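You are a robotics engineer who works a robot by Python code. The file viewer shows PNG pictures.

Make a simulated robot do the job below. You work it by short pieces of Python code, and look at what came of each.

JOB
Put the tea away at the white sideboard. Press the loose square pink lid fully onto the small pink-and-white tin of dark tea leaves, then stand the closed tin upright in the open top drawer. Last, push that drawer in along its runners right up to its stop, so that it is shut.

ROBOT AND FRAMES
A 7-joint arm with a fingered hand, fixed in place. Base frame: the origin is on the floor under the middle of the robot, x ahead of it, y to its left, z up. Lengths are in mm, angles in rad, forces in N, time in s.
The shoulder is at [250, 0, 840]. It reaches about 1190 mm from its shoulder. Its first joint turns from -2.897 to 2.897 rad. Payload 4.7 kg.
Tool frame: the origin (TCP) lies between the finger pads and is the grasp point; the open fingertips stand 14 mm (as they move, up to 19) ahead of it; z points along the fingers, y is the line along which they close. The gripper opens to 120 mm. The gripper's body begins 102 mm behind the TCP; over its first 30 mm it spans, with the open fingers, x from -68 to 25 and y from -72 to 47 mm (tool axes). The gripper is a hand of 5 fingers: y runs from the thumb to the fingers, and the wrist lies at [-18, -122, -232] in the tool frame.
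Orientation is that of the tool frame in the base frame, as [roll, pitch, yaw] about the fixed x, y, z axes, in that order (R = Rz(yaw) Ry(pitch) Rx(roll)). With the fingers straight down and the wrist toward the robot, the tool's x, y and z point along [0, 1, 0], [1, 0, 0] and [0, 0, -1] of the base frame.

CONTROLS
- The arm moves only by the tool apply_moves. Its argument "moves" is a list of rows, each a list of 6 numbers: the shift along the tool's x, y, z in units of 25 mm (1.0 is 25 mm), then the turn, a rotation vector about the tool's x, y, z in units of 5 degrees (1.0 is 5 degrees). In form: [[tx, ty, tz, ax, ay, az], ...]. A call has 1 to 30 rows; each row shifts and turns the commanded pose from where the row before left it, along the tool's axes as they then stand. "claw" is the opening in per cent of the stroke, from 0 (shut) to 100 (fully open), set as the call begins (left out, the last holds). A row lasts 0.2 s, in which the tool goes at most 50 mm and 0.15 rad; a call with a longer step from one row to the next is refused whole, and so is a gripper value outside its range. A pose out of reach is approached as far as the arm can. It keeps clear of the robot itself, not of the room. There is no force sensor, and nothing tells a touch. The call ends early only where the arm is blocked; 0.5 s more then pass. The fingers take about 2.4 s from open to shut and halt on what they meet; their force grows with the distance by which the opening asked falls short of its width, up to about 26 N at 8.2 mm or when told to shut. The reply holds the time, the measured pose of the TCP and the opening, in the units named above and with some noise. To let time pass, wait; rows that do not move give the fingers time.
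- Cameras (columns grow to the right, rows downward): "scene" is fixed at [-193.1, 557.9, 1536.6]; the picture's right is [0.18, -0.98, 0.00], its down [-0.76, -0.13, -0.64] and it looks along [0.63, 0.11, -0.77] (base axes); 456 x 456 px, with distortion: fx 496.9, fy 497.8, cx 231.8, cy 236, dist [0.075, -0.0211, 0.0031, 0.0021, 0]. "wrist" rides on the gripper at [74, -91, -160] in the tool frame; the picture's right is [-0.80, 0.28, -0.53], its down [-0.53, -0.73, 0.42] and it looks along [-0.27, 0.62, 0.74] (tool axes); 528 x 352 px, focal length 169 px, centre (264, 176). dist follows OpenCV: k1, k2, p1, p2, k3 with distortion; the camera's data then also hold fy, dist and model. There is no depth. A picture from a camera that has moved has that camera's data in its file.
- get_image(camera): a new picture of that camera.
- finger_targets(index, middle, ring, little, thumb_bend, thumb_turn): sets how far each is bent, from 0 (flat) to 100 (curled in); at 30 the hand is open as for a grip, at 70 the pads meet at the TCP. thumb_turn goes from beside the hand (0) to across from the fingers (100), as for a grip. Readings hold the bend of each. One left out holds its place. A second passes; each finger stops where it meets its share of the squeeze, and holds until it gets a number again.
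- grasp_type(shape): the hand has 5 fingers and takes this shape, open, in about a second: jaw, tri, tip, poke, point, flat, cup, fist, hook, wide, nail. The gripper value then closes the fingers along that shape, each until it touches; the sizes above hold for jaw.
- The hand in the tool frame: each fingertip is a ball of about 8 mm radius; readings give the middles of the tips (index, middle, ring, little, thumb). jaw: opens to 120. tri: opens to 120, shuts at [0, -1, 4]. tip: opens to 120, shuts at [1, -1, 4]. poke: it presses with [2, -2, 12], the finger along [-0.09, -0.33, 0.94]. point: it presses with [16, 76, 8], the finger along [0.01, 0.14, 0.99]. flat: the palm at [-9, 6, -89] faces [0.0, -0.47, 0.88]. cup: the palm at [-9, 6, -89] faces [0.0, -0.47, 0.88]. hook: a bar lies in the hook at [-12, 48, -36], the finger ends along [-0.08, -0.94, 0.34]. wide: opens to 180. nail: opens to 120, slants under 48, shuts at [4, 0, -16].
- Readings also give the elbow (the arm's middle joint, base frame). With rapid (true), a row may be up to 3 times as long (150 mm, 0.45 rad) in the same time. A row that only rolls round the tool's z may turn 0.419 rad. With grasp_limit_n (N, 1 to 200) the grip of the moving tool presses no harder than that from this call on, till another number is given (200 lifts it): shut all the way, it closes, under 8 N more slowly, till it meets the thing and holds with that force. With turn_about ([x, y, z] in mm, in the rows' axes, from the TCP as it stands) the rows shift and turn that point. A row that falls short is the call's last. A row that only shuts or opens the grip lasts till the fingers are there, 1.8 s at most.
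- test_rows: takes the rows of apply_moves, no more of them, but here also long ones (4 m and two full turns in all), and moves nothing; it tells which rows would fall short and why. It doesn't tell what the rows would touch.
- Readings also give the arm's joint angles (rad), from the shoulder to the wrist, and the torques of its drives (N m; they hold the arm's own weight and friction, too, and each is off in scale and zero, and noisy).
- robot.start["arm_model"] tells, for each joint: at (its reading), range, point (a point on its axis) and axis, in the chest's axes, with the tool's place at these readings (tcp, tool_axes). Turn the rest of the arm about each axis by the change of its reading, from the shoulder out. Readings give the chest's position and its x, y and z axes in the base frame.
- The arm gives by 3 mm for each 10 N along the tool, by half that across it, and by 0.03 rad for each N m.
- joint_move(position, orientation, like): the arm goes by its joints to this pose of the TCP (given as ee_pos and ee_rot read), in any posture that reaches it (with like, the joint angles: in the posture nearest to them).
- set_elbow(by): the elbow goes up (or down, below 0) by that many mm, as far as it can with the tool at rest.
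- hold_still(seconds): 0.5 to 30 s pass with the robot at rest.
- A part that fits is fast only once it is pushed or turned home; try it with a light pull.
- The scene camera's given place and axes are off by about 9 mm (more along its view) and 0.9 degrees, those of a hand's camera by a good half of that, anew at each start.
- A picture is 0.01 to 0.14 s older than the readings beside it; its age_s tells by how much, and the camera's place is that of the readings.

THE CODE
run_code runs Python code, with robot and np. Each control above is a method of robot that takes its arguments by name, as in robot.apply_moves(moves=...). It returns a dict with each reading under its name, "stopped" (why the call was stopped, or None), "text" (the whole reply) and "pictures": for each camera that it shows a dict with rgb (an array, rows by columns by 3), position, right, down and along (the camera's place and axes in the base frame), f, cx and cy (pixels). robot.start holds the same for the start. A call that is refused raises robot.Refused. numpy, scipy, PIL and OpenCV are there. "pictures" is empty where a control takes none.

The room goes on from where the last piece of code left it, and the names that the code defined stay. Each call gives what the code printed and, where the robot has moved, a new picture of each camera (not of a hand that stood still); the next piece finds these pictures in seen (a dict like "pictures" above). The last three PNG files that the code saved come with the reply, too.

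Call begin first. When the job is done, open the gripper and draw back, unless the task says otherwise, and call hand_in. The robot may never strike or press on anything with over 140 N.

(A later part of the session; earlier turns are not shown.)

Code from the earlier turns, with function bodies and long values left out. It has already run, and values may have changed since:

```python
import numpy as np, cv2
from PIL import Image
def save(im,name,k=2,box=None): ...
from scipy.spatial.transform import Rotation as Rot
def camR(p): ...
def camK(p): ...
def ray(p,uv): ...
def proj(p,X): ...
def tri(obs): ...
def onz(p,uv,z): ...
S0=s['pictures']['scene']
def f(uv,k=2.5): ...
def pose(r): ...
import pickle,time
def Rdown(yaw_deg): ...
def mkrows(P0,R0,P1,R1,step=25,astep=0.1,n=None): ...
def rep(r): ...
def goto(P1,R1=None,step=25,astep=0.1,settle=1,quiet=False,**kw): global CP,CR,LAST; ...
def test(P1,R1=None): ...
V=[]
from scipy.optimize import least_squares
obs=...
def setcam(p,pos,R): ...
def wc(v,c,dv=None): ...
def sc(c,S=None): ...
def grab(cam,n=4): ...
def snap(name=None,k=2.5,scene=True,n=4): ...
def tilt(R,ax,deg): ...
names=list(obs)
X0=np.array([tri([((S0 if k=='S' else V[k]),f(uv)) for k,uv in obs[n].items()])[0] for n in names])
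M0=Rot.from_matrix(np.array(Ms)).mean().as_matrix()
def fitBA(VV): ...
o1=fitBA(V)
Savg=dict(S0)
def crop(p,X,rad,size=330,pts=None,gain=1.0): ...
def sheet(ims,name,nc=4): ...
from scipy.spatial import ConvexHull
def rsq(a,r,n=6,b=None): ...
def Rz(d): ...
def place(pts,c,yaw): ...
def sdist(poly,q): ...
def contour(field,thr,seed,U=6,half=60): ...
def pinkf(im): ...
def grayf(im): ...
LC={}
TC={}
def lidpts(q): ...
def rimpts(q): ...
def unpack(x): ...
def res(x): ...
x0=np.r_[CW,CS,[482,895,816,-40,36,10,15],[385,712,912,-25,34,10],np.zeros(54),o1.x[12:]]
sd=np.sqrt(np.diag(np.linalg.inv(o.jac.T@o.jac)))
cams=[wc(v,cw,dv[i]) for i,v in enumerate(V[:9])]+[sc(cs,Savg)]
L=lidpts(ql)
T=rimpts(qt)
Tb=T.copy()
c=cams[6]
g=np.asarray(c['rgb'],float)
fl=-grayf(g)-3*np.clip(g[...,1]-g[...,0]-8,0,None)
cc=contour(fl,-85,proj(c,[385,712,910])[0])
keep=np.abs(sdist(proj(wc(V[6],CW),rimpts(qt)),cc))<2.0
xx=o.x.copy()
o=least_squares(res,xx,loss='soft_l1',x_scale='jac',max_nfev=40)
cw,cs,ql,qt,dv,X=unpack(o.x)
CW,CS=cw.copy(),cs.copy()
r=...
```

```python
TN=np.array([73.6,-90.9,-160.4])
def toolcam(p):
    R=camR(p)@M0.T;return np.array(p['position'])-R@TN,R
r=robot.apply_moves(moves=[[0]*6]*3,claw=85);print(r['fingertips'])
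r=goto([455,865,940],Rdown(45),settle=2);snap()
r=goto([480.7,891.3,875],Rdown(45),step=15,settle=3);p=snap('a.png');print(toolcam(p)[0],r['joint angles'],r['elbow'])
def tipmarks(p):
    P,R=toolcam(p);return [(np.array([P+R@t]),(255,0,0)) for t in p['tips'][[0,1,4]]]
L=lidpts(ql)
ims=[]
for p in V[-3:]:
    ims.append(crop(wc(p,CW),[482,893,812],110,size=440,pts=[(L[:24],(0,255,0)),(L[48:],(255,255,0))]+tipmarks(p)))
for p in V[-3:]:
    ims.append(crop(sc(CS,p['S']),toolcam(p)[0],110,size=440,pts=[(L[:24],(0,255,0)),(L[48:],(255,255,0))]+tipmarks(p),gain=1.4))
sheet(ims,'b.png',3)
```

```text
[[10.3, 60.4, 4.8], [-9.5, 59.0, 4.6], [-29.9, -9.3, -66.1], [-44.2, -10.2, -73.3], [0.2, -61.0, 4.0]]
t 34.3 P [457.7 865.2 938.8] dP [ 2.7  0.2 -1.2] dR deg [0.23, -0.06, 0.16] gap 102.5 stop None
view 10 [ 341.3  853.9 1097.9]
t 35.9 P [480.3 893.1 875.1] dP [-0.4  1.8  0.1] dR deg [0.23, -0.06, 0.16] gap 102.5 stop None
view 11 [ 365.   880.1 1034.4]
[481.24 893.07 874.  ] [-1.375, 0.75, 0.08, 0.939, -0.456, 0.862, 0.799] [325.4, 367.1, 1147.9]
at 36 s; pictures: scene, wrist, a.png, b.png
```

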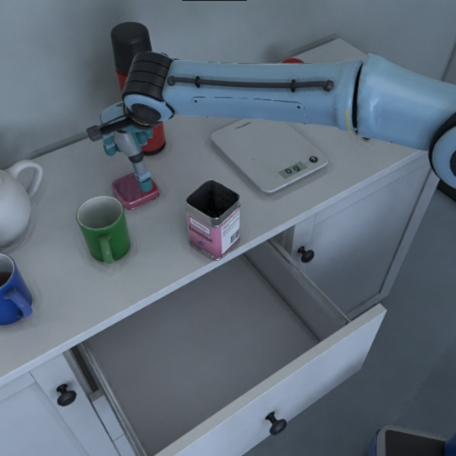

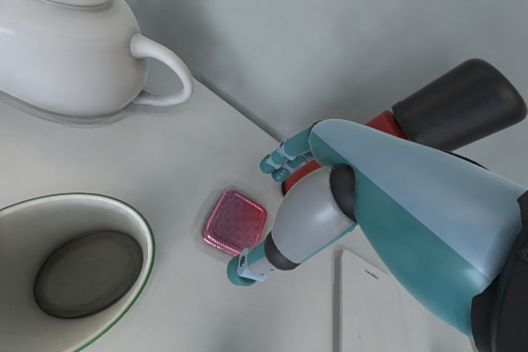

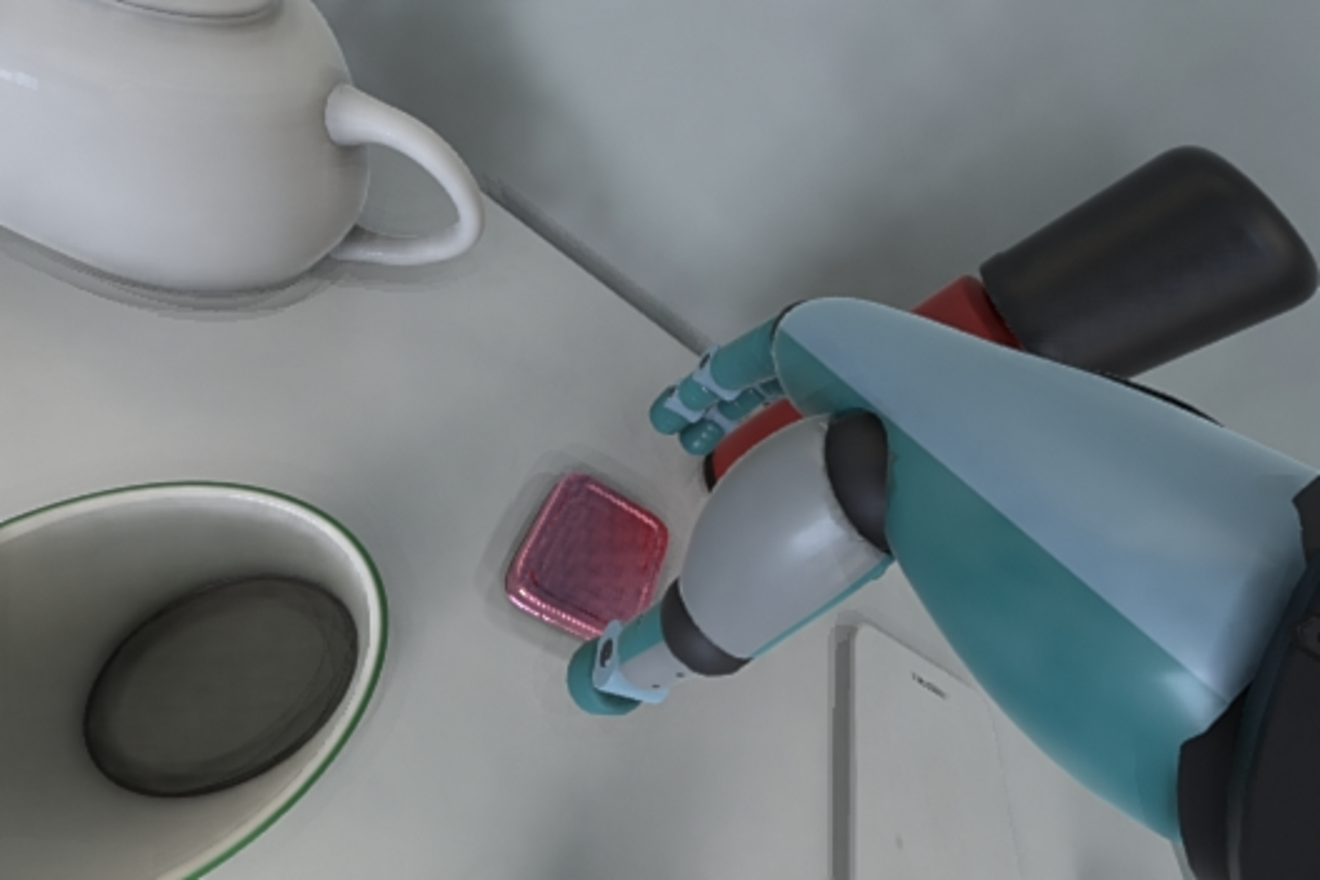

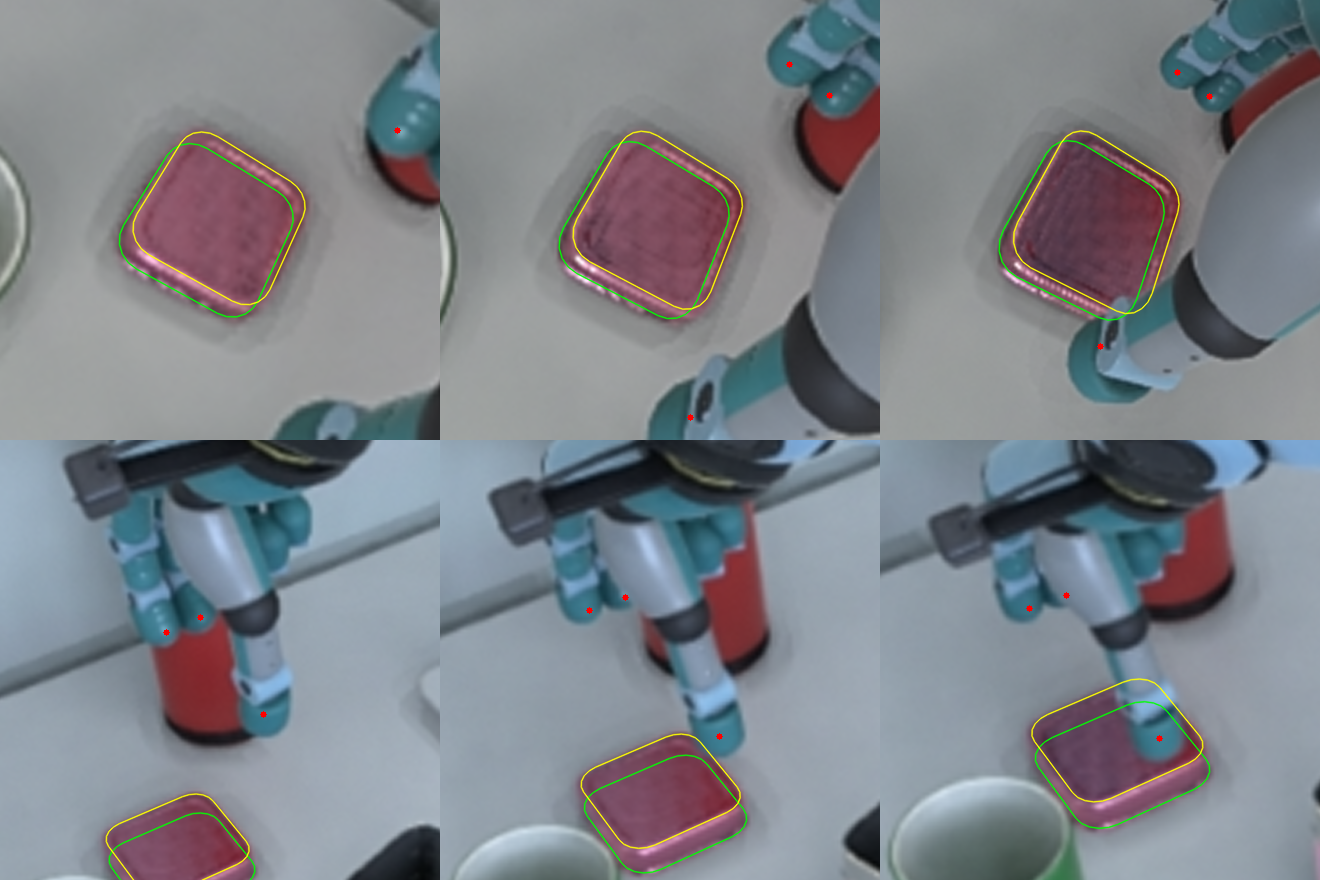

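```python
def probe(P,R=None,**kw):
    r=goto(P,R,quiet=True,settle=kw.pop('settle',2),**kw);Pm,Rm=pose(r)
    print('cmd',np.round(P,1),'dP',Pm-np.array(P),'tq',r['joint torques'][:6],'tipz',[t[2] for t in r['fingertips']],'gap',r['finger_gap']);return r
r=probe([480.7,891.3,835],step=10)
for z in (826,822,819,817,815):
    r=probe([480.7,891.3,z],step=4)
p=snap('a.png');print(toolcam(p)[0])
ims=[crop(wc(p,CW),[482,893,812],90,size=600,pts=[(L[:24],(0,255,0)),(L[48:],(255,255,0))]+tipmarks(p)),crop(sc(CS,p['S']),toolcam(p)[0],90,size=600,pts=tipmarks(p),gain=1.4)]
sheet(ims,'a.png',2)
```

```text
cmd [480.7 891.3 835. ] dP [0.5 0.5 1.4] tq [-0.19, -43.58, -36.53, -12.33, -0.67, -0.83] tipz [4.8, 4.6, -66.1, -73.3, 4.0] gap 102.5
cmd [480.7 891.3 826. ] dP [-0.2  0.6 -0.2] tq [-0.32, -43.19, -37.67, -12.88, -0.55, -0.7] tipz [4.8, 4.6, -66.1, -73.3, 4.0] gap 102.5
cmd [480.7 891.3 822. ] dP [-0.1  0.6  0.1] tq [-0.29, -43.9, -37.03, -12.48, -0.65, -0.8] tipz [4.8, 4.6, -66.1, -73.3, 4.0] gap 102.5
cmd [480.7 891.3 819. ] dP [ 0.5  0.2 -0.1] tq [-0.23, -43.82, -37.05, -12.65, -0.62, -0.8] tipz [4.8, 4.6, -66.1, -73.3, 4.0] gap 102.5
cmd [480.7 891.3 817. ] dP [-0.2  0.1  1.2] tq [-0.22, -43.13, -37.6, -12.72, -0.55, -0.69] tipz [4.8, 4.6, -66.1, -73.3, 4.0] gap 102.5
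cmd [480.7 891.3 815. ] dP [-0.4  0.3  0.1] tq [-0.5, -43.81, -37.04, -12.43, -0.65, -0.81] tipz [4.8, 4.6, -66.1, -73.3, 4.0] gap 102.5
view 12 [364.3 879.9 974. ]
[480.49 892.77 813.55]
at 41 s; pictures: scene, wrist, a.png
```

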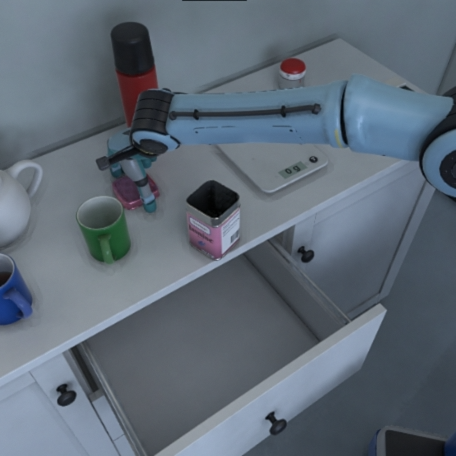

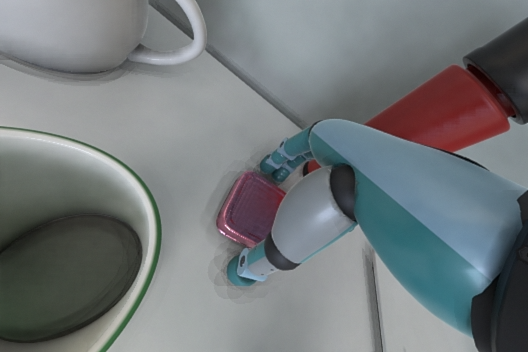

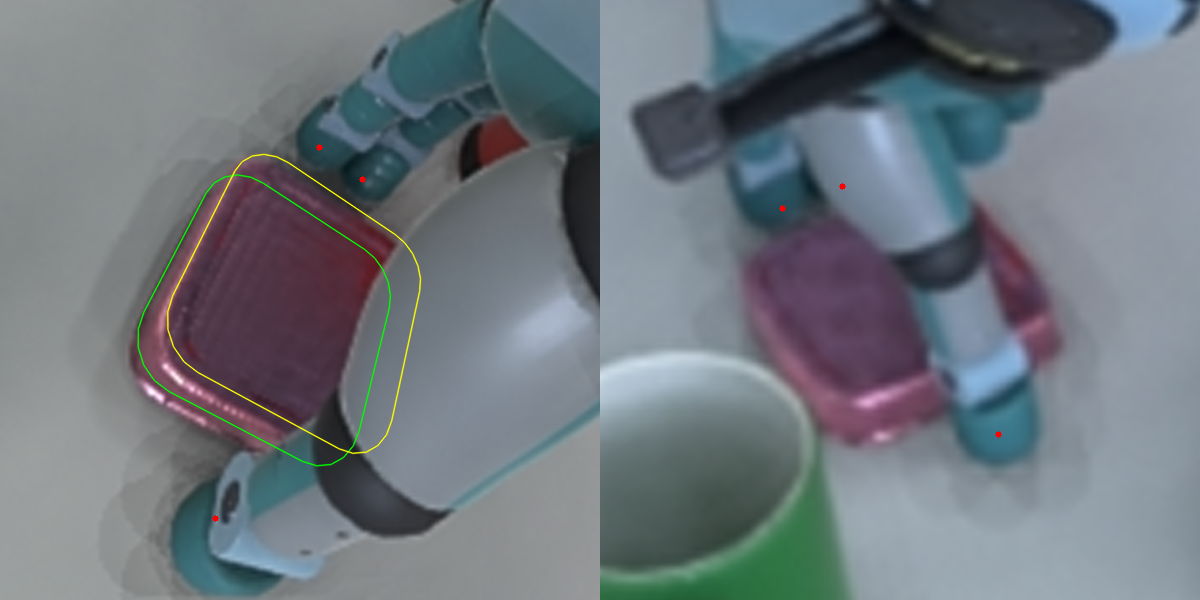

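```python
for z in (813.5,812,810.5,809):
    r=probe([480.7,891.3,z],step=4)
    print('   cam',toolcam(robot.get_image(camera='wrist')['pictures']['wrist'])[0])
    if r['joint torques'][1]>-40.5: break
```

```text
cmd [480.7 891.3 813.5] dP [-1.6 -0.2  0.7] tq [-0.63, -43.15, -35.97, -12.07, -0.59, -0.76] tipz [4.8, 4.6, -66.1, -73.3, 4.0] gap 102.5
   cam [479.8  892.3  813.35]
cmd [480.7 891.3 812. ] dP [-1.5  0.2  1.7] tq [-0.71, -41.01, -33.88, -11.1, -0.46, -0.67] tipz [4.8, 4.6, -66.1, -73.3, 4.0] gap 102.1
   cam [481.72 893.38 812.74]
cmd [480.7 891.3 810.5] dP [-0.2  1.   2.4] tq [-0.76, -39.64, -32.9, -10.71, -0.37, -0.51] tipz [4.8, 3.4, -66.1, -73.3, 4.0] gap 102.0
   cam [481.74 893.99 813.42]
at 43 s; pictures: scene, wrist
```

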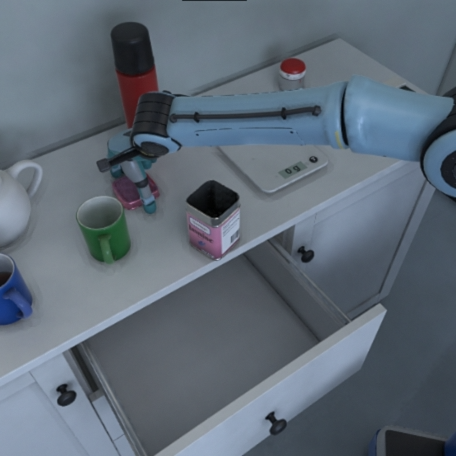

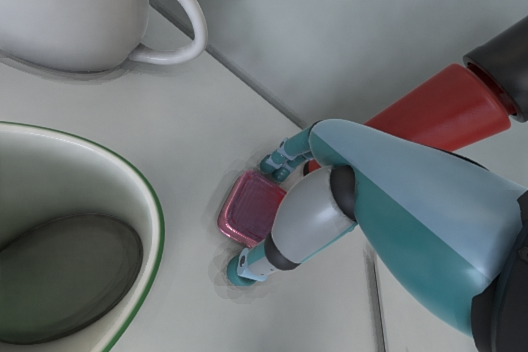

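```python
r=probe([480.7,891.3,815.5],step=4)
r=robot.apply_moves(moves=[[0]*6]*3,claw=72);print(r['finger_gap'],r['fingertips'])
r=robot.apply_moves(moves=[[0]*6]*8,claw=0,grasp_limit_n=10);LAST=r;print(r['finger_gap'],r['bend'],r['fingertips']);rep(r)
p=snap()
ims=[crop(wc(p,CW),[482,893,812],90,size=600,pts=[(L[:24],(0,255,0)),(L[48:],(255,255,0))]+tipmarks(p)),crop(sc(CS,p['S']),toolcam(p)[0],90,size=600,pts=tipmarks(p),gain=1.4)]
sheet(ims,'a.png',2)
```

```text
cmd [480.7 891.3 815.5] dP [-0.3  0.6  0.2] tq [-0.09, -43.29, -37.78, -12.88, -0.57, -0.7] tipz [4.8, 4.7, -66.1, -73.3, 4.0] gap 102.7
88.5 [[9.1, 51.5, 5.1], [-9.7, 50.5, 5.0], [-29.9, -9.3, -66.1], [-42.8, -9.6, -73.0], [-0.5, -52.8, 3.9]]
77.6 [45.0, 45.0, 100.0, 100.0, 44.0, 99.0] [[9.3, 45.9, 5.3], [-9.4, 46.0, 3.5], [-29.7, -7.7, -76.9], [-44.2, -6.4, -83.1], [-0.4, -49.3, 4.3]]
t 48.3 P [480.5 892.1 816.1] dP [-0.2  0.8  0.6] dR deg [0.1, 0.06, 0.16] gap 77.6 stop None
view 13 [366.  880.8 975.8]
at 48 s; pictures: scene, wrist, a.png
```

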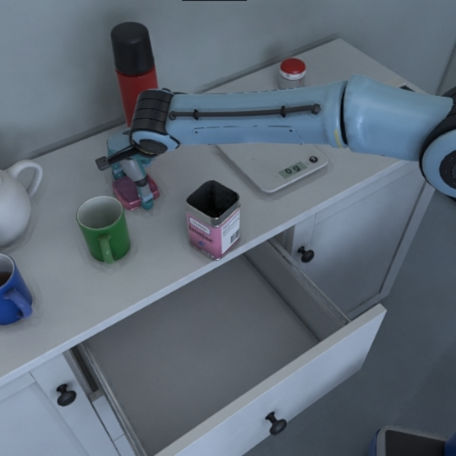

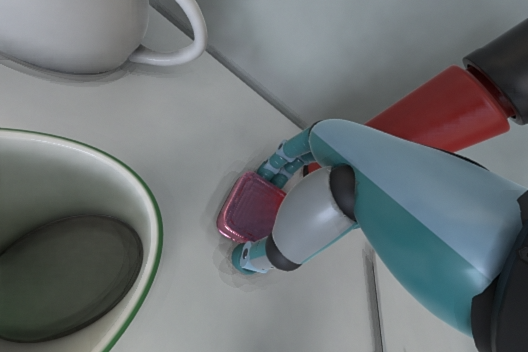

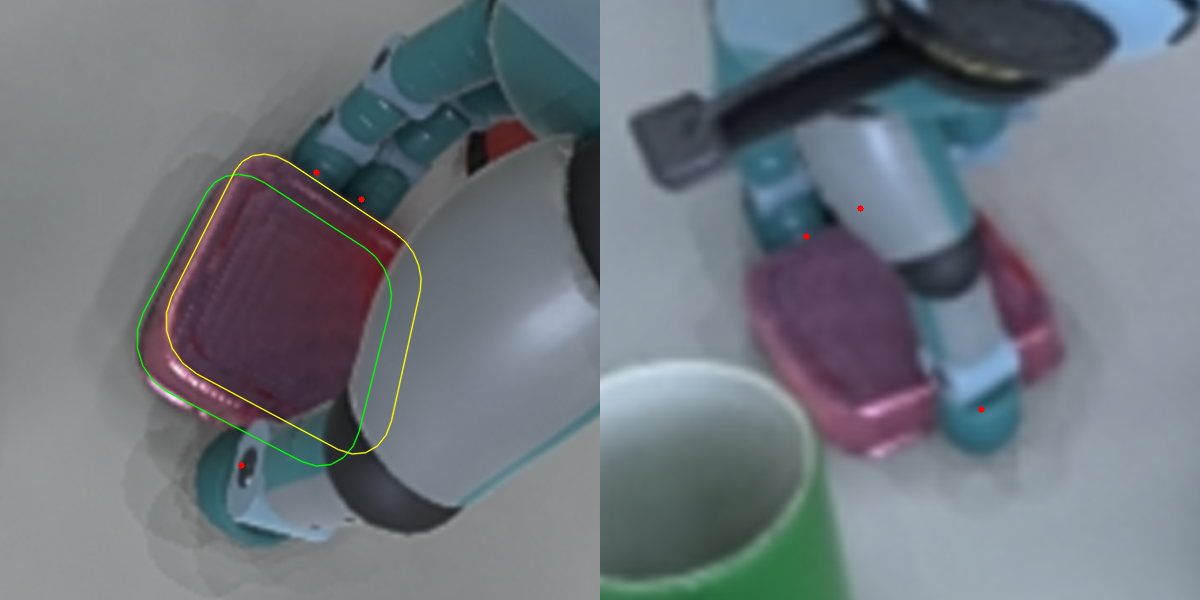

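```python
r=probe([480.7,891.3,850],step=8);p=snap()
r=probe([470,875,960],step=15,settle=3);p=snap();print(r['fingertips'])
ims=[]
for p in V[-2:]:
    ims+=[crop(wc(p,CW),toolcam(p)[0],80,size=600,pts=tipmarks(p),gain=1.3),crop(sc(CS,p['S']),toolcam(p)[0],80,size=600,pts=tipmarks(p),gain=1.4)]
sheet(ims,'a.png',2)
```

```text
cmd [480.7 891.3 850. ] dP [0.3 1.3 0.6] tq [-0.42, -43.56, -37.45, -12.89, -0.56, -0.73] tipz [5.3, 3.5, -77.6, -83.7, 4.3] gap 77.6
view 14 [ 365.   881.1 1010. ]
cmd [470 875 960] dP [-2.2  1.3  1.5] tq [-0.35, -41.42, -36.31, -12.97, -0.61, -0.81] tipz [5.3, 3.5, -77.6, -83.7, 4.3] gap 77.4
view 15 [ 353.2  864.1 1121.1]
[[9.3, 45.9, 5.3], [-9.4, 46.0, 3.5], [-30.7, -5.0, -77.6], [-44.1, -7.2, -83.7], [-0.4, -49.3, 4.3]]
at 52 s; pictures: scene, wrist, a.png
```

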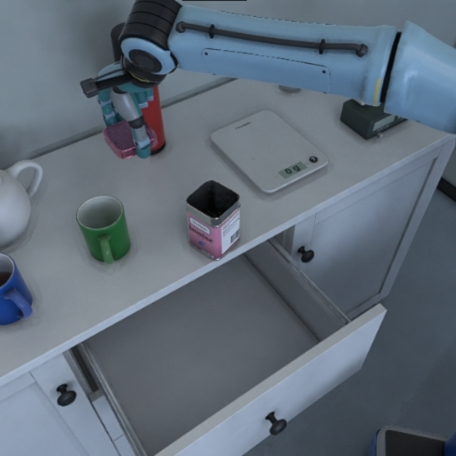

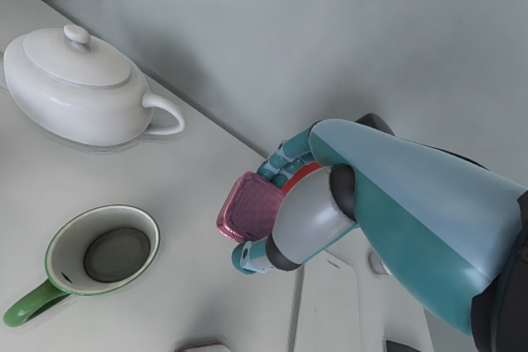

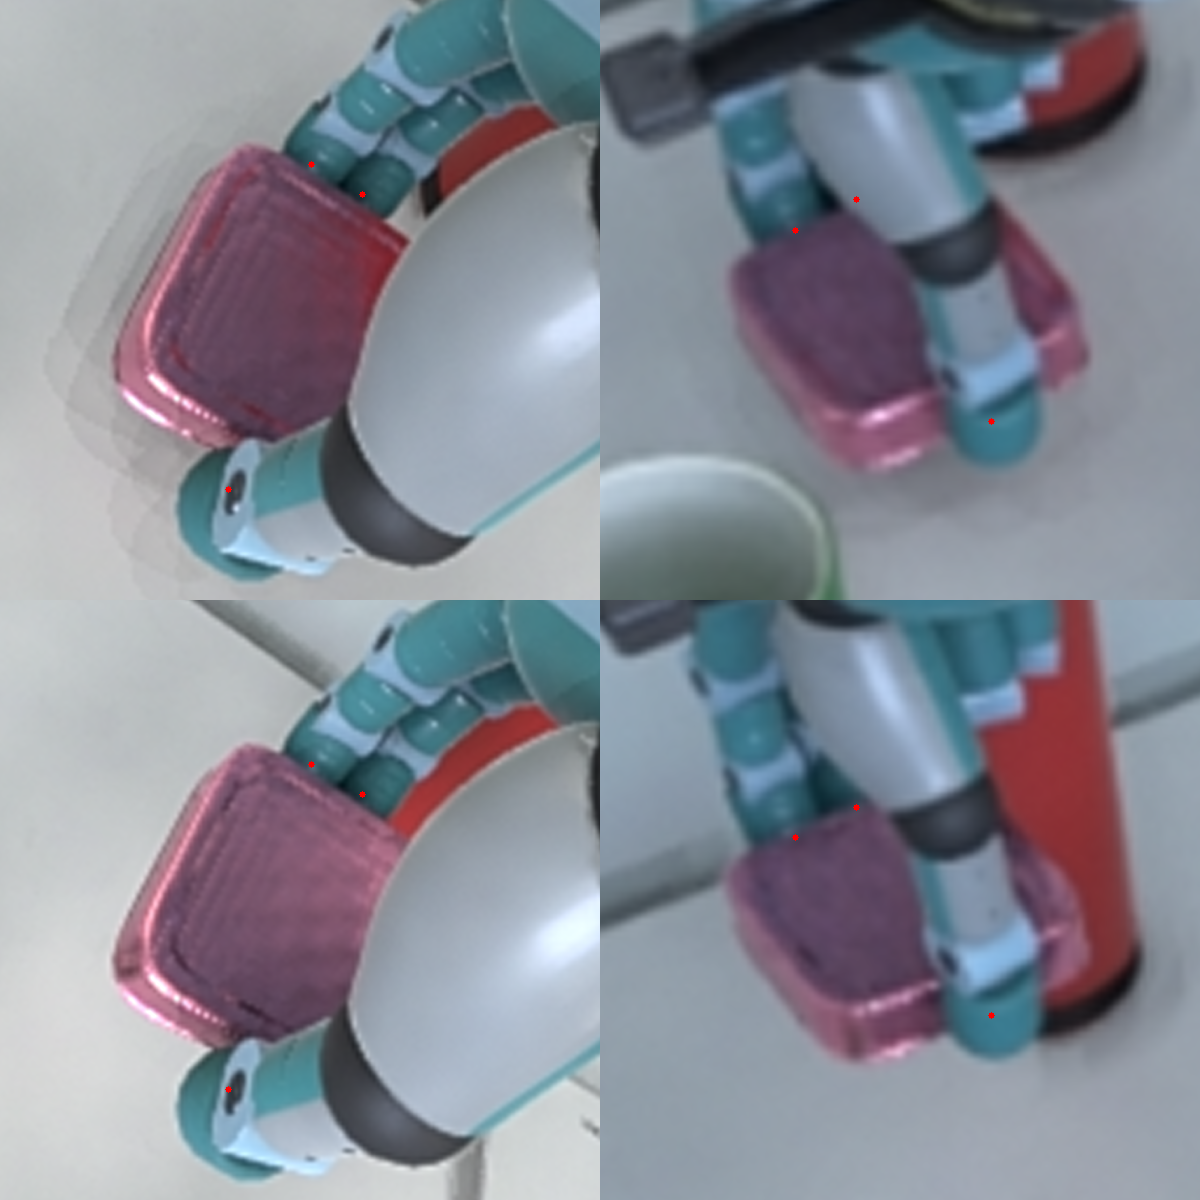

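```python
i0=len(V)
r=goto([420,770,985],Rdown(15),step=15,settle=3);snap()
r=goto([330,690,1010],Rdown(20),step=15,settle=3);snap()
r=goto([330,660,1010],Rdown(100),step=15,settle=3);snap()
r=goto([420,680,985],Rdown(105),step=15,settle=3);snap()
r=goto([387.5,708.5,985],Rdown(62.4),step=15,settle=3);snap()
r=goto([387.5,708.5,950],Rdown(62.4),step=10,settle=3);snap();print(r['finger_gap'],r['fingertips'])
sheet([crop(wc(p,CW),toolcam(p)[0]-[0,0,20],90,size=440,gain=1.2) for p in V[i0:]],'a.png',3)
sheet([crop(sc(CS,p['S']),toolcam(p)[0]-[0,0,20],90,size=440,gain=1.3) for p in V[i0:]],'b.png',3)
```

```text
t 54.4 P [420.4 771.1 986.2] dP [0.4 1.1 1.2] dR deg [0.13, -0.06, 0.14] gap 77.8 stop None
view 16 [ 314.8  819.4 1146.1]
t 56.9 P [ 331.2  688.6 1011.9] dP [ 1.2 -1.4  1.9] dR deg [-0.17, -0.03, 0.24] gap 78.0 stop None
view 17 [ 221.3  728.8 1171.2]
t 60.4 P [ 331.2  659.7 1011.9] dP [ 1.2 -0.3  1.9] dR deg [0.23, 0.22, 0.23] gap 78.3 stop None
view 18 [ 276.   558.1 1170.9]
t 62.5 P [419.5 680.7 985.2] dP [-0.5  0.7  0.2] dR deg [-0.07, -0.08, -0.13] gap 78.2 stop None
view 19 [ 373.8  574.8 1144.9]
t 64.8 P [387.8 709.7 986.3] dP [0.3 1.2 1.3] dR deg [-0.08, 0.17, 0.24] gap 78.3 stop None
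view 20 [ 281.6  663.  1145.4]
t 66.3 P [388.9 710.6 950.1] dP [1.4 2.1 0.1] dR deg [-0.08, 0.17, 0.24] gap 78.3 stop None
view 21 [ 282.   663.8 1111.2]
78.3 [[9.9, 45.6, 5.0], [-11.0, 44.7, 5.4], [-29.7, -5.0, -77.9], [-44.1, -7.2, -83.7], [0.7, -49.0, 4.3]]
at 66 s; pictures: scene, wrist, a.png, b.png
```

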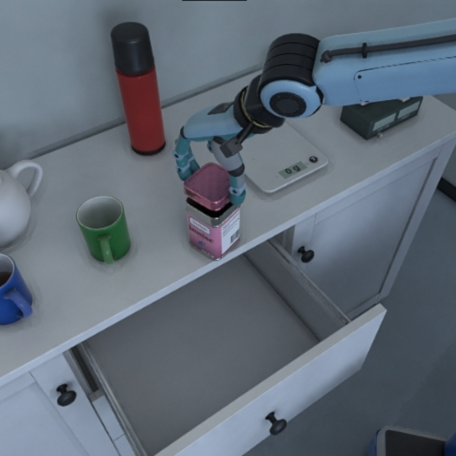

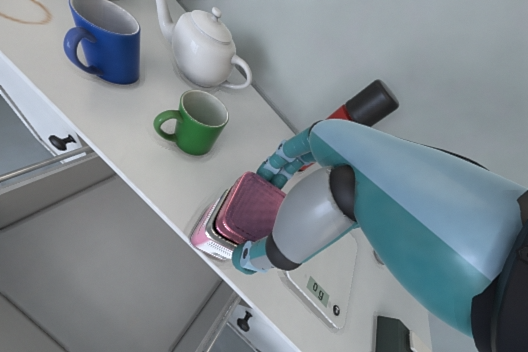

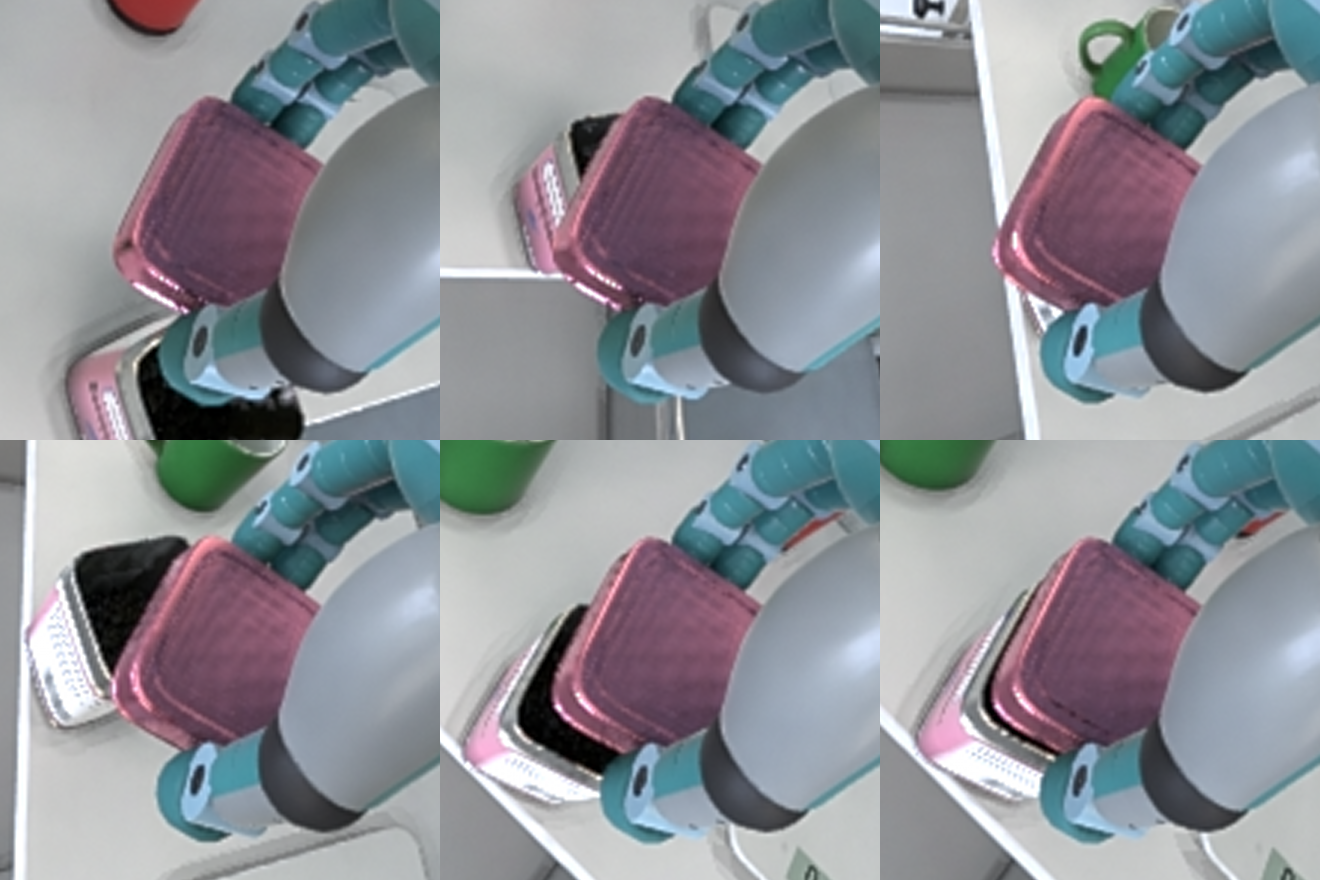

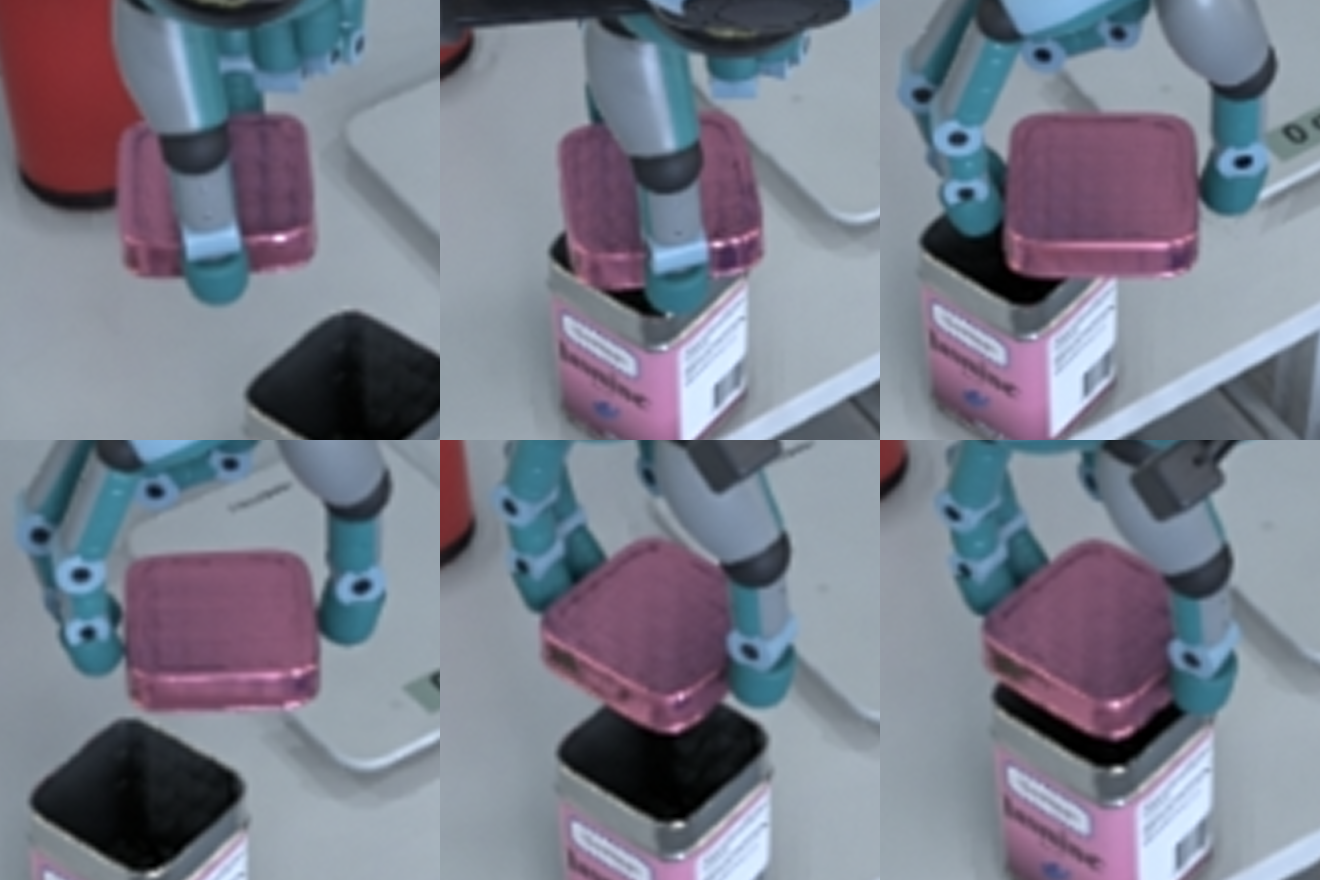

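```python
def lidlocal(a,r,h):  # origin: centre of the top, z up
    return np.vstack([rsq(a,r)+[0,0,-h],rsq(a,r)+[0,0,-2],rsq(a-1.5,r-1.5)])
FL=np.diag([-1,1,-1.])
def toolpose(v,d=None):
    P,R=toolcam(v)
    if d is not None: R=Rot.from_rotvec(d[3:]).as_matrix()@R;P=P+d[:3]
    return P,R
def camfrom(v,P,R,cw):
    return wc(setcam(v,P+R@TN,R@M0),cw)
def inhand(g,P,R,a,r,h):
    return (lidlocal(a,r,h)@(Rot.from_rotvec(g[3:]).as_matrix()@FL).T+g[:3])@R.T+P
def lidcont(c,pts,tol=2.5):
    uv=proj(c,pts);sd_=uv.mean(0);fl=pinkf(c['rgb'])
    m=np.zeros(fl.shape,np.uint8);cv2.fillConvexPoly(m,np.round(uv[ConvexHull(uv).vertices]).astype(np.int32),1)
    er=cv2.erode(m,np.ones((5,5)));di=cv2.dilate(m,np.ones((11,11)))-cv2.dilate(m,np.ones((5,5)))
    ins=np.percentile(fl[er>0],60);bg=np.median(fl[di>0])
    k=np.argwhere((er>0)&(fl>=ins*.9));sd_=k[np.argmin(np.linalg.norm(k[:,::-1]-sd_,axis=1))][::-1].astype(float)
    cc=contour(fl*(cv2.dilate(m,np.ones((11,11)))>0),(ins+bg)/2,sd_,half=70)
    # keep only points whose outside neighbour is plain background
    out=[]
    h=ConvexHull(uv)
    for q in cc:
        e=h.equations[:,:2]@q+h.equations[:,2];j=e.argmax()
        if abs(e[j])>tol: continue
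        o_=np.round(q+2.5*h.equations[j,:2]).astype(int)
        if abs(fl[o_[1],o_[0]]-bg)<0.09 and c['rgb'][o_[1],o_[0]].mean()>55: out.append(q)
    return np.array(out)
def tincont(c,pts,thr,tol=2.0):
    uv=proj(c,pts);g=np.asarray(c['rgb'],float);fl=-g.max(-1)
    m=np.zeros(fl.shape,np.uint8);cv2.fillConvexPoly(m,np.round(uv[ConvexHull(uv).vertices]).astype(np.int32),1)
    k=np.argwhere((m>0)&(fl>-45))
    if len(k)<30: return np.zeros((0,2))
    sd_=k[np.argmin(np.linalg.norm(k[:,::-1]-k[:,::-1].mean(0),axis=1))][::-1].astype(float)
    cc=contour(fl,-thr,sd_,half=80);out=[];h=ConvexHull(uv)
    for q in cc:
        e=h.equations[:,:2]@q+h.equations[:,2];j=e.argmax()
        if abs(e[j])>tol: continue
        o_=np.round(q+2*h.equations[j,:2]).astype(int)
        if not(0<=o_[1]<g.shape[0]-2 and 0<=o_[0]<g.shape[1]): continue
        px=g[o_[1],o_[0]]
        if np.ptp(px)<28 and px.mean()>70: out.append(q)
    return np.array(out).reshape(-1,2)
g0=np.array([0.5,-1.5,-3.0,0,0,0]);NV=len(V)
LW={i:LC[i] for i in LC if i!=9};LS0=LC[9];TW={i:TC[i] for i in TC if i!=9};TS0=TC[9]
for i in (9,10,11,12): LW[i]=lidcont(wc(V[i],CW),lidpts(ql))
for i in (2,3,9,16,17,19,20,21):
    t=tincont(wc(V[i],CW),rimpts(qt),88)
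    if len(t)>5: TW[i]=t
HW={};HS={}
for i in range(14,NV):
    P,R=toolcam(V[i]);pts=inhand(g0,P,R,*ql[4:])
    HW[i]=lidcont(wc(V[i],CW),pts,3);HS[i]=lidcont(sc(CS,V[i]['S']),pts,3)
print({i:len(v) for i,v in LW.items()},{i:len(v) for i,v in TW.items()},{i:len(v) for i,v in HW.items()},{i:len(v) for i,v in HS.items()})
def unpack2(x): return x[:6],x[6:12],x[12:19],x[19:25],x[25:31],x[31:31+6*NV].reshape(NV,6),x[31+6*NV:].reshape(-1,3)
def fproj(c,X):
    Xc=(np.atleast_2d(X)-c['position'])@np.stack([c['right'],c['down'],c['along']],1)
    n=Xc[:,:2]/Xc[:,2:]
    if 'dist' in c:
        k1,k2,p1,p2,k3=c['dist'];r2=(n**2).sum(1);x,y=n.T;rad=1+k1*r2+k2*r2**2
        n=np.c_[x*rad+2*p1*x*y+p2*(r2+2*x*x),y*rad+p1*(r2+2*y*y)+2*p2*x*y]
    return n*[c['f'],c.get('fy',c['f'])]+[c['cx'],c['cy']]
TP=[toolcam(v) for v in V]
def res2(x):
    cw,cs,ql,qt,g,dv,X=unpack2(x);out=[]
    Rw=M0@Rot.from_rotvec(cw[3:]).as_matrix();tw=TN+M0@cw[:3]
    dR=Rot.from_rotvec(dv[:,3:]).as_matrix()
    tp=[(TP[i][0]+dv[i,:3],dR[i]@TP[i][1]) for i in range(NV)]
    cm={i:setcam(V[i],tp[i][0]+tp[i][1]@tw,tp[i][1]@Rw) for i in range(NV)};S=cm['S']=sc(cs)
    for n,Xi in zip(names,X):
        if n=='lid': out.append((Xi-X0[3])*.01);continue
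        for k,uv in obs[n].items(): out.append((fproj(cm[k],Xi)[0]-f(uv))/0.45)
    L=lidpts(ql);T=rimpts(qt)
    for i in LW: out.append(sdist(fproj(cm[i],L),LW[i])/0.8)
    for i in TW: out.append(sdist(fproj(cm[i],T),TW[i])/0.8)
    out.append(sdist(fproj(S,L),LS0)/0.6);out.append(sdist(fproj(S,T),TS0)/0.5)
    Lh=inhand(g,np.zeros(3),np.eye(3),*ql[4:])
    for i in HW:
        pts=Lh@tp[i][1].T+tp[i][0]
        if len(HW[i])>2: out.append(sdist(fproj(cm[i],pts),HW[i])/1.2)
        if len(HS[i])>2: out.append(sdist(fproj(S,pts),HS[i])/0.8)
    out+=[cw[:3]/4,cw[3:]/0.008,cs[:3]/8,cs[3:]/0.014,(dv[:,:3]/0.7).ravel(),(dv[:,3:]/0.002).ravel(),[(ql[2]-ql[6]-800.5)/1.0]]
    return np.concatenate(out)
x0=np.r_[CW,CS,ql,qt,g0,np.zeros(6*NV),X.ravel()]
t=time.time();o=least_squares(res2,x0,loss='soft_l1',x_scale='jac',max_nfev=20);print(time.time()-t)
cw,cs,ql2,qt2,g,dv,X2=unpack2(o.x)
print(cw[:3],np.degrees(cw[3:]),cs[:3],np.degrees(cs[3:]));print('lid',ql2,'tin',qt2,'g',g[:3],np.degrees(g[3:]));print(np.c_[dv[:,:3],np.degrees(dv[:,3:])])
sd=np.sqrt(np.diag(np.linalg.inv(o.jac.T@o.jac)));print(sd[:28],np.degrees(sd[28:31]))
def show(i):
    P,R=toolpose(V[i],dv[i]);pts=inhand(g,P,R,*ql2[4:]);pp=[(pts[:24],(0,255,0)),(pts[48:],(255,255,0)),(rimpts(qt2),(0,255,255))]
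    return [crop(camfrom(V[i],P,R,cw),P-[0,0,15],75,size=440,pts=pp,gain=1.2),crop(sc(cs,V[i]['S']),P-[0,0,15],75,size=440,pts=pp,gain=1.3)]
ims=[show(i) for i in (16,19,21)];sheet([a for a,b in ims]+[b for a,b in ims],'a.png',3)
```

```text
{0: 63, 1: 60, 2: 67, 3: 63, 4: 61, 5: 69, 7: 68, 8: 63, 9: 64, 10: 61, 11: 55, 12: 28} {0: 61, 1: 63, 4: 62, 5: 64, 6: 60, 7: 60, 8: 64, 2: 24, 3: 29, 9: 46, 16: 16, 17: 48, 19: 41, 20: 11, 21: 14} {14: 33, 15: 30, 16: 30, 17: 20, 18: 30, 19: 20, 20: 16, 21: 26} {14: 34, 15: 32, 16: 39, 17: 31, 18: 43, 19: 51, 20: 28, 21: 21}
61.11187744140625
[3.77 5.34 6.63] [-0.03  0.08 -0.35] [-3.92 -5.17 17.89] [-0.32 -0.64 -0.57]
lid [482.05 891.84 818.6  -44.98  37.7   14.53  18.08] tin [389.22 709.43 913.   -27.7   34.83  12.95] g [-1.4  -2.26 -3.31] [-0.45 -0.17  0.36]
[[ 0.19  0.42  0.03  0.02  0.06  0.04]
 [-0.09 -0.51 -0.48 -0.11 -0.04  0.  ]
 [-0.65 -0.57  0.28  0.04  0.06 -0.05]
 [-0.09 -0.7   0.08 -0.07  0.04 -0.04]
 [-0.14 -0.14  0.03  0.1  -0.09  0.14]
 [ 0.46 -1.51  0.16 -0.09 -0.08 -0.12]
 [-0.25 -0.65  0.16  0.05 -0.05  0.06]
 [-0.1  -0.26  0.16  0.02  0.01  0.01]
 [ 0.11  0.47  0.28  0.05 -0.13  0.01]
 [ 0.01 -0.63 -0.57 -0.01  0.03  0.01]
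 [-0.37  0.22 -0.08  0.01  0.03  0.01]
 [ 0.04  0.96 -0.51  0.02  0.01 -0.02]
 [ 0.86  0.24  0.92  0.01  0.01  0.  ]
 [ 0.    0.   -0.    0.    0.   -0.  ]
 [-0.37 -0.48 -0.64  0.   -0.01 -0.  ]
 [-0.07 -0.15 -0.18  0.    0.   -0.01]
 [ 0.35  0.09  0.48  0.02  0.03 -0.02]
 [-0.33  0.61 -0.3  -0.   -0.07 -0.03]
 [-0.09  0.22 -0.11 -0.01 -0.01  0.01]
 [ 0.08  0.63  0.04 -0.04  0.03  0.01]
 [ 0.82  0.8   0.52 -0.01 -0.01  0.  ]
 [-0.01  0.35 -0.15  0.01  0.    0.  ]]
[0.79 0.83 1.12 0.   0.   0.   1.6  1.96 2.51 0.   0.   0.   0.67 0.57
 1.05 0.3  0.14 0.36 0.41 0.45 0.42 1.15 0.27 0.1  0.37 0.47 0.45 1.32] [0.51 0.47 0.36]
at 66 s; pictures: a.png
```

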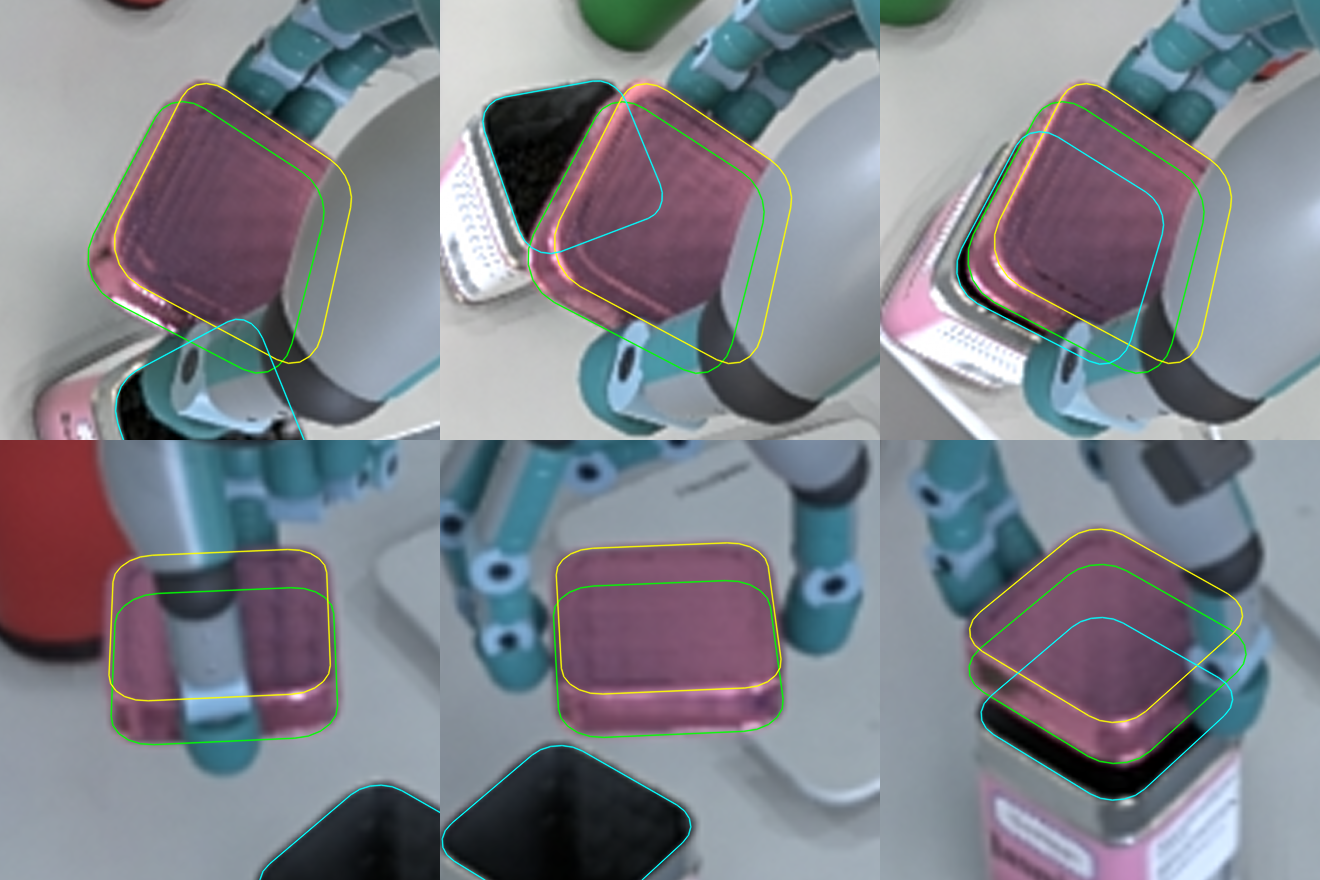

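```python
CW,CS,ql,qt=cw.copy(),cs.copy(),ql2.copy(),qt2.copy();G=g.copy()
def lidworld(P,R,g=None):
    g=G if g is None else g
    Rl=R@Rot.from_rotvec(g[3:]).as_matrix()@FL;return P+R@g[:3],Rl
Rt=Rz(qt[3]) # lid frame: y along tool y => yaw-90
def err(P,R):
    c,Rl=lidworld(P,R);b=c-Rl[:,2]*ql[6]
    return b-qt[:3],np.degrees(Rot.from_matrix(Rl@Rt.T).as_rotvec())
e,a=err(*toolpose(V[21],dv[21]));print('now',e,a)
Rgoal=Rt@FL.T@Rot.from_rotvec(G[3:]).as_matrix().T
Pg=qt[:3]+[0,0,ql[6]+4]-Rgoal@G[:3];print(Pg)
off=np.mean([toolpose(V[i],dv[i])[0]-V[i]['CP'] for i in (20,21)],0);print('cam-cmd',off,np.mean([toolpose(V[i],dv[i])[0]-V[i]['CP'] for i in range(NV)],0))
def localfit(p,fitg=False):
    P0,R0=toolcam(p);c0=wc(p,CW);Sx=sc(CS,p['S'])
    pts=inhand(G,P0,R0,*ql[4:]);hw=lidcont(c0,pts,3);hs=lidcont(Sx,pts,3)
    o_={}
    def r_(d):
        P,R=toolpose(p,d);pts=inhand(G,P,R,*ql[4:])
        return np.r_[sdist(fproj(Sx,pts),hs)/0.8,d[:3]/0.8,d[3:]/0.002]
    d=least_squares(r_,np.zeros(6),loss='soft_l1').x
    P,R=toolpose(p,d);print('d',d[:3],len(hs),'err',*err(P,R),'raw',*err(P0,R0));return P,R
def showp(p,P,R,rad=65,size=600,name='a.png'):
    pts=inhand(G,P,R,*ql[4:]);pp=[(pts[:24],(0,255,0)),(rimpts(qt),(0,255,255))]
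    a=[crop(camfrom(p,P,R,CW),P-[0,0,15],rad,size=size,pts=q,gain=1.2) for q in (pp,None)];b=[crop(sc(CS,p['S']),P-[0,0,15],rad,size=size,pts=q,gain=1.3) for q in (pp,None)]
    sheet([a[0],b[0],a[1],b[1]],name,2)
r=probe(Pg-off,Rgoal,step=5,settle=4);p=snap();P,R=localfit(p);showp(p,P,R)
```

```text
now [-0.11 -1.05 22.63] [ 0.33 -0.23 -0.08]
[388.99 712.06 931.76]
cam-cmd [1.55 2.27 0.36] [ 1.44  1.62 -0.26]
cmd [387.4 709.8 931.4] dP [ 0.16 -0.19 -0.7 ] tq [-0.38, -28.41, -30.61, -12.83, -0.33, -0.95] tipz [5.0, 5.4, -77.9, -83.7, 4.3] gap 78.3
view 22 [ 281.3  664.2 1091. ]
d [0.19 0.86 0.37] 43 err [-0.28 -0.32  3.12] [ 0.29 -0.34 -0.11] raw [-0.47 -1.18  2.74] [ 0.28 -0.33 -0.11]
at 68 s; pictures: scene, wrist, a.png
```

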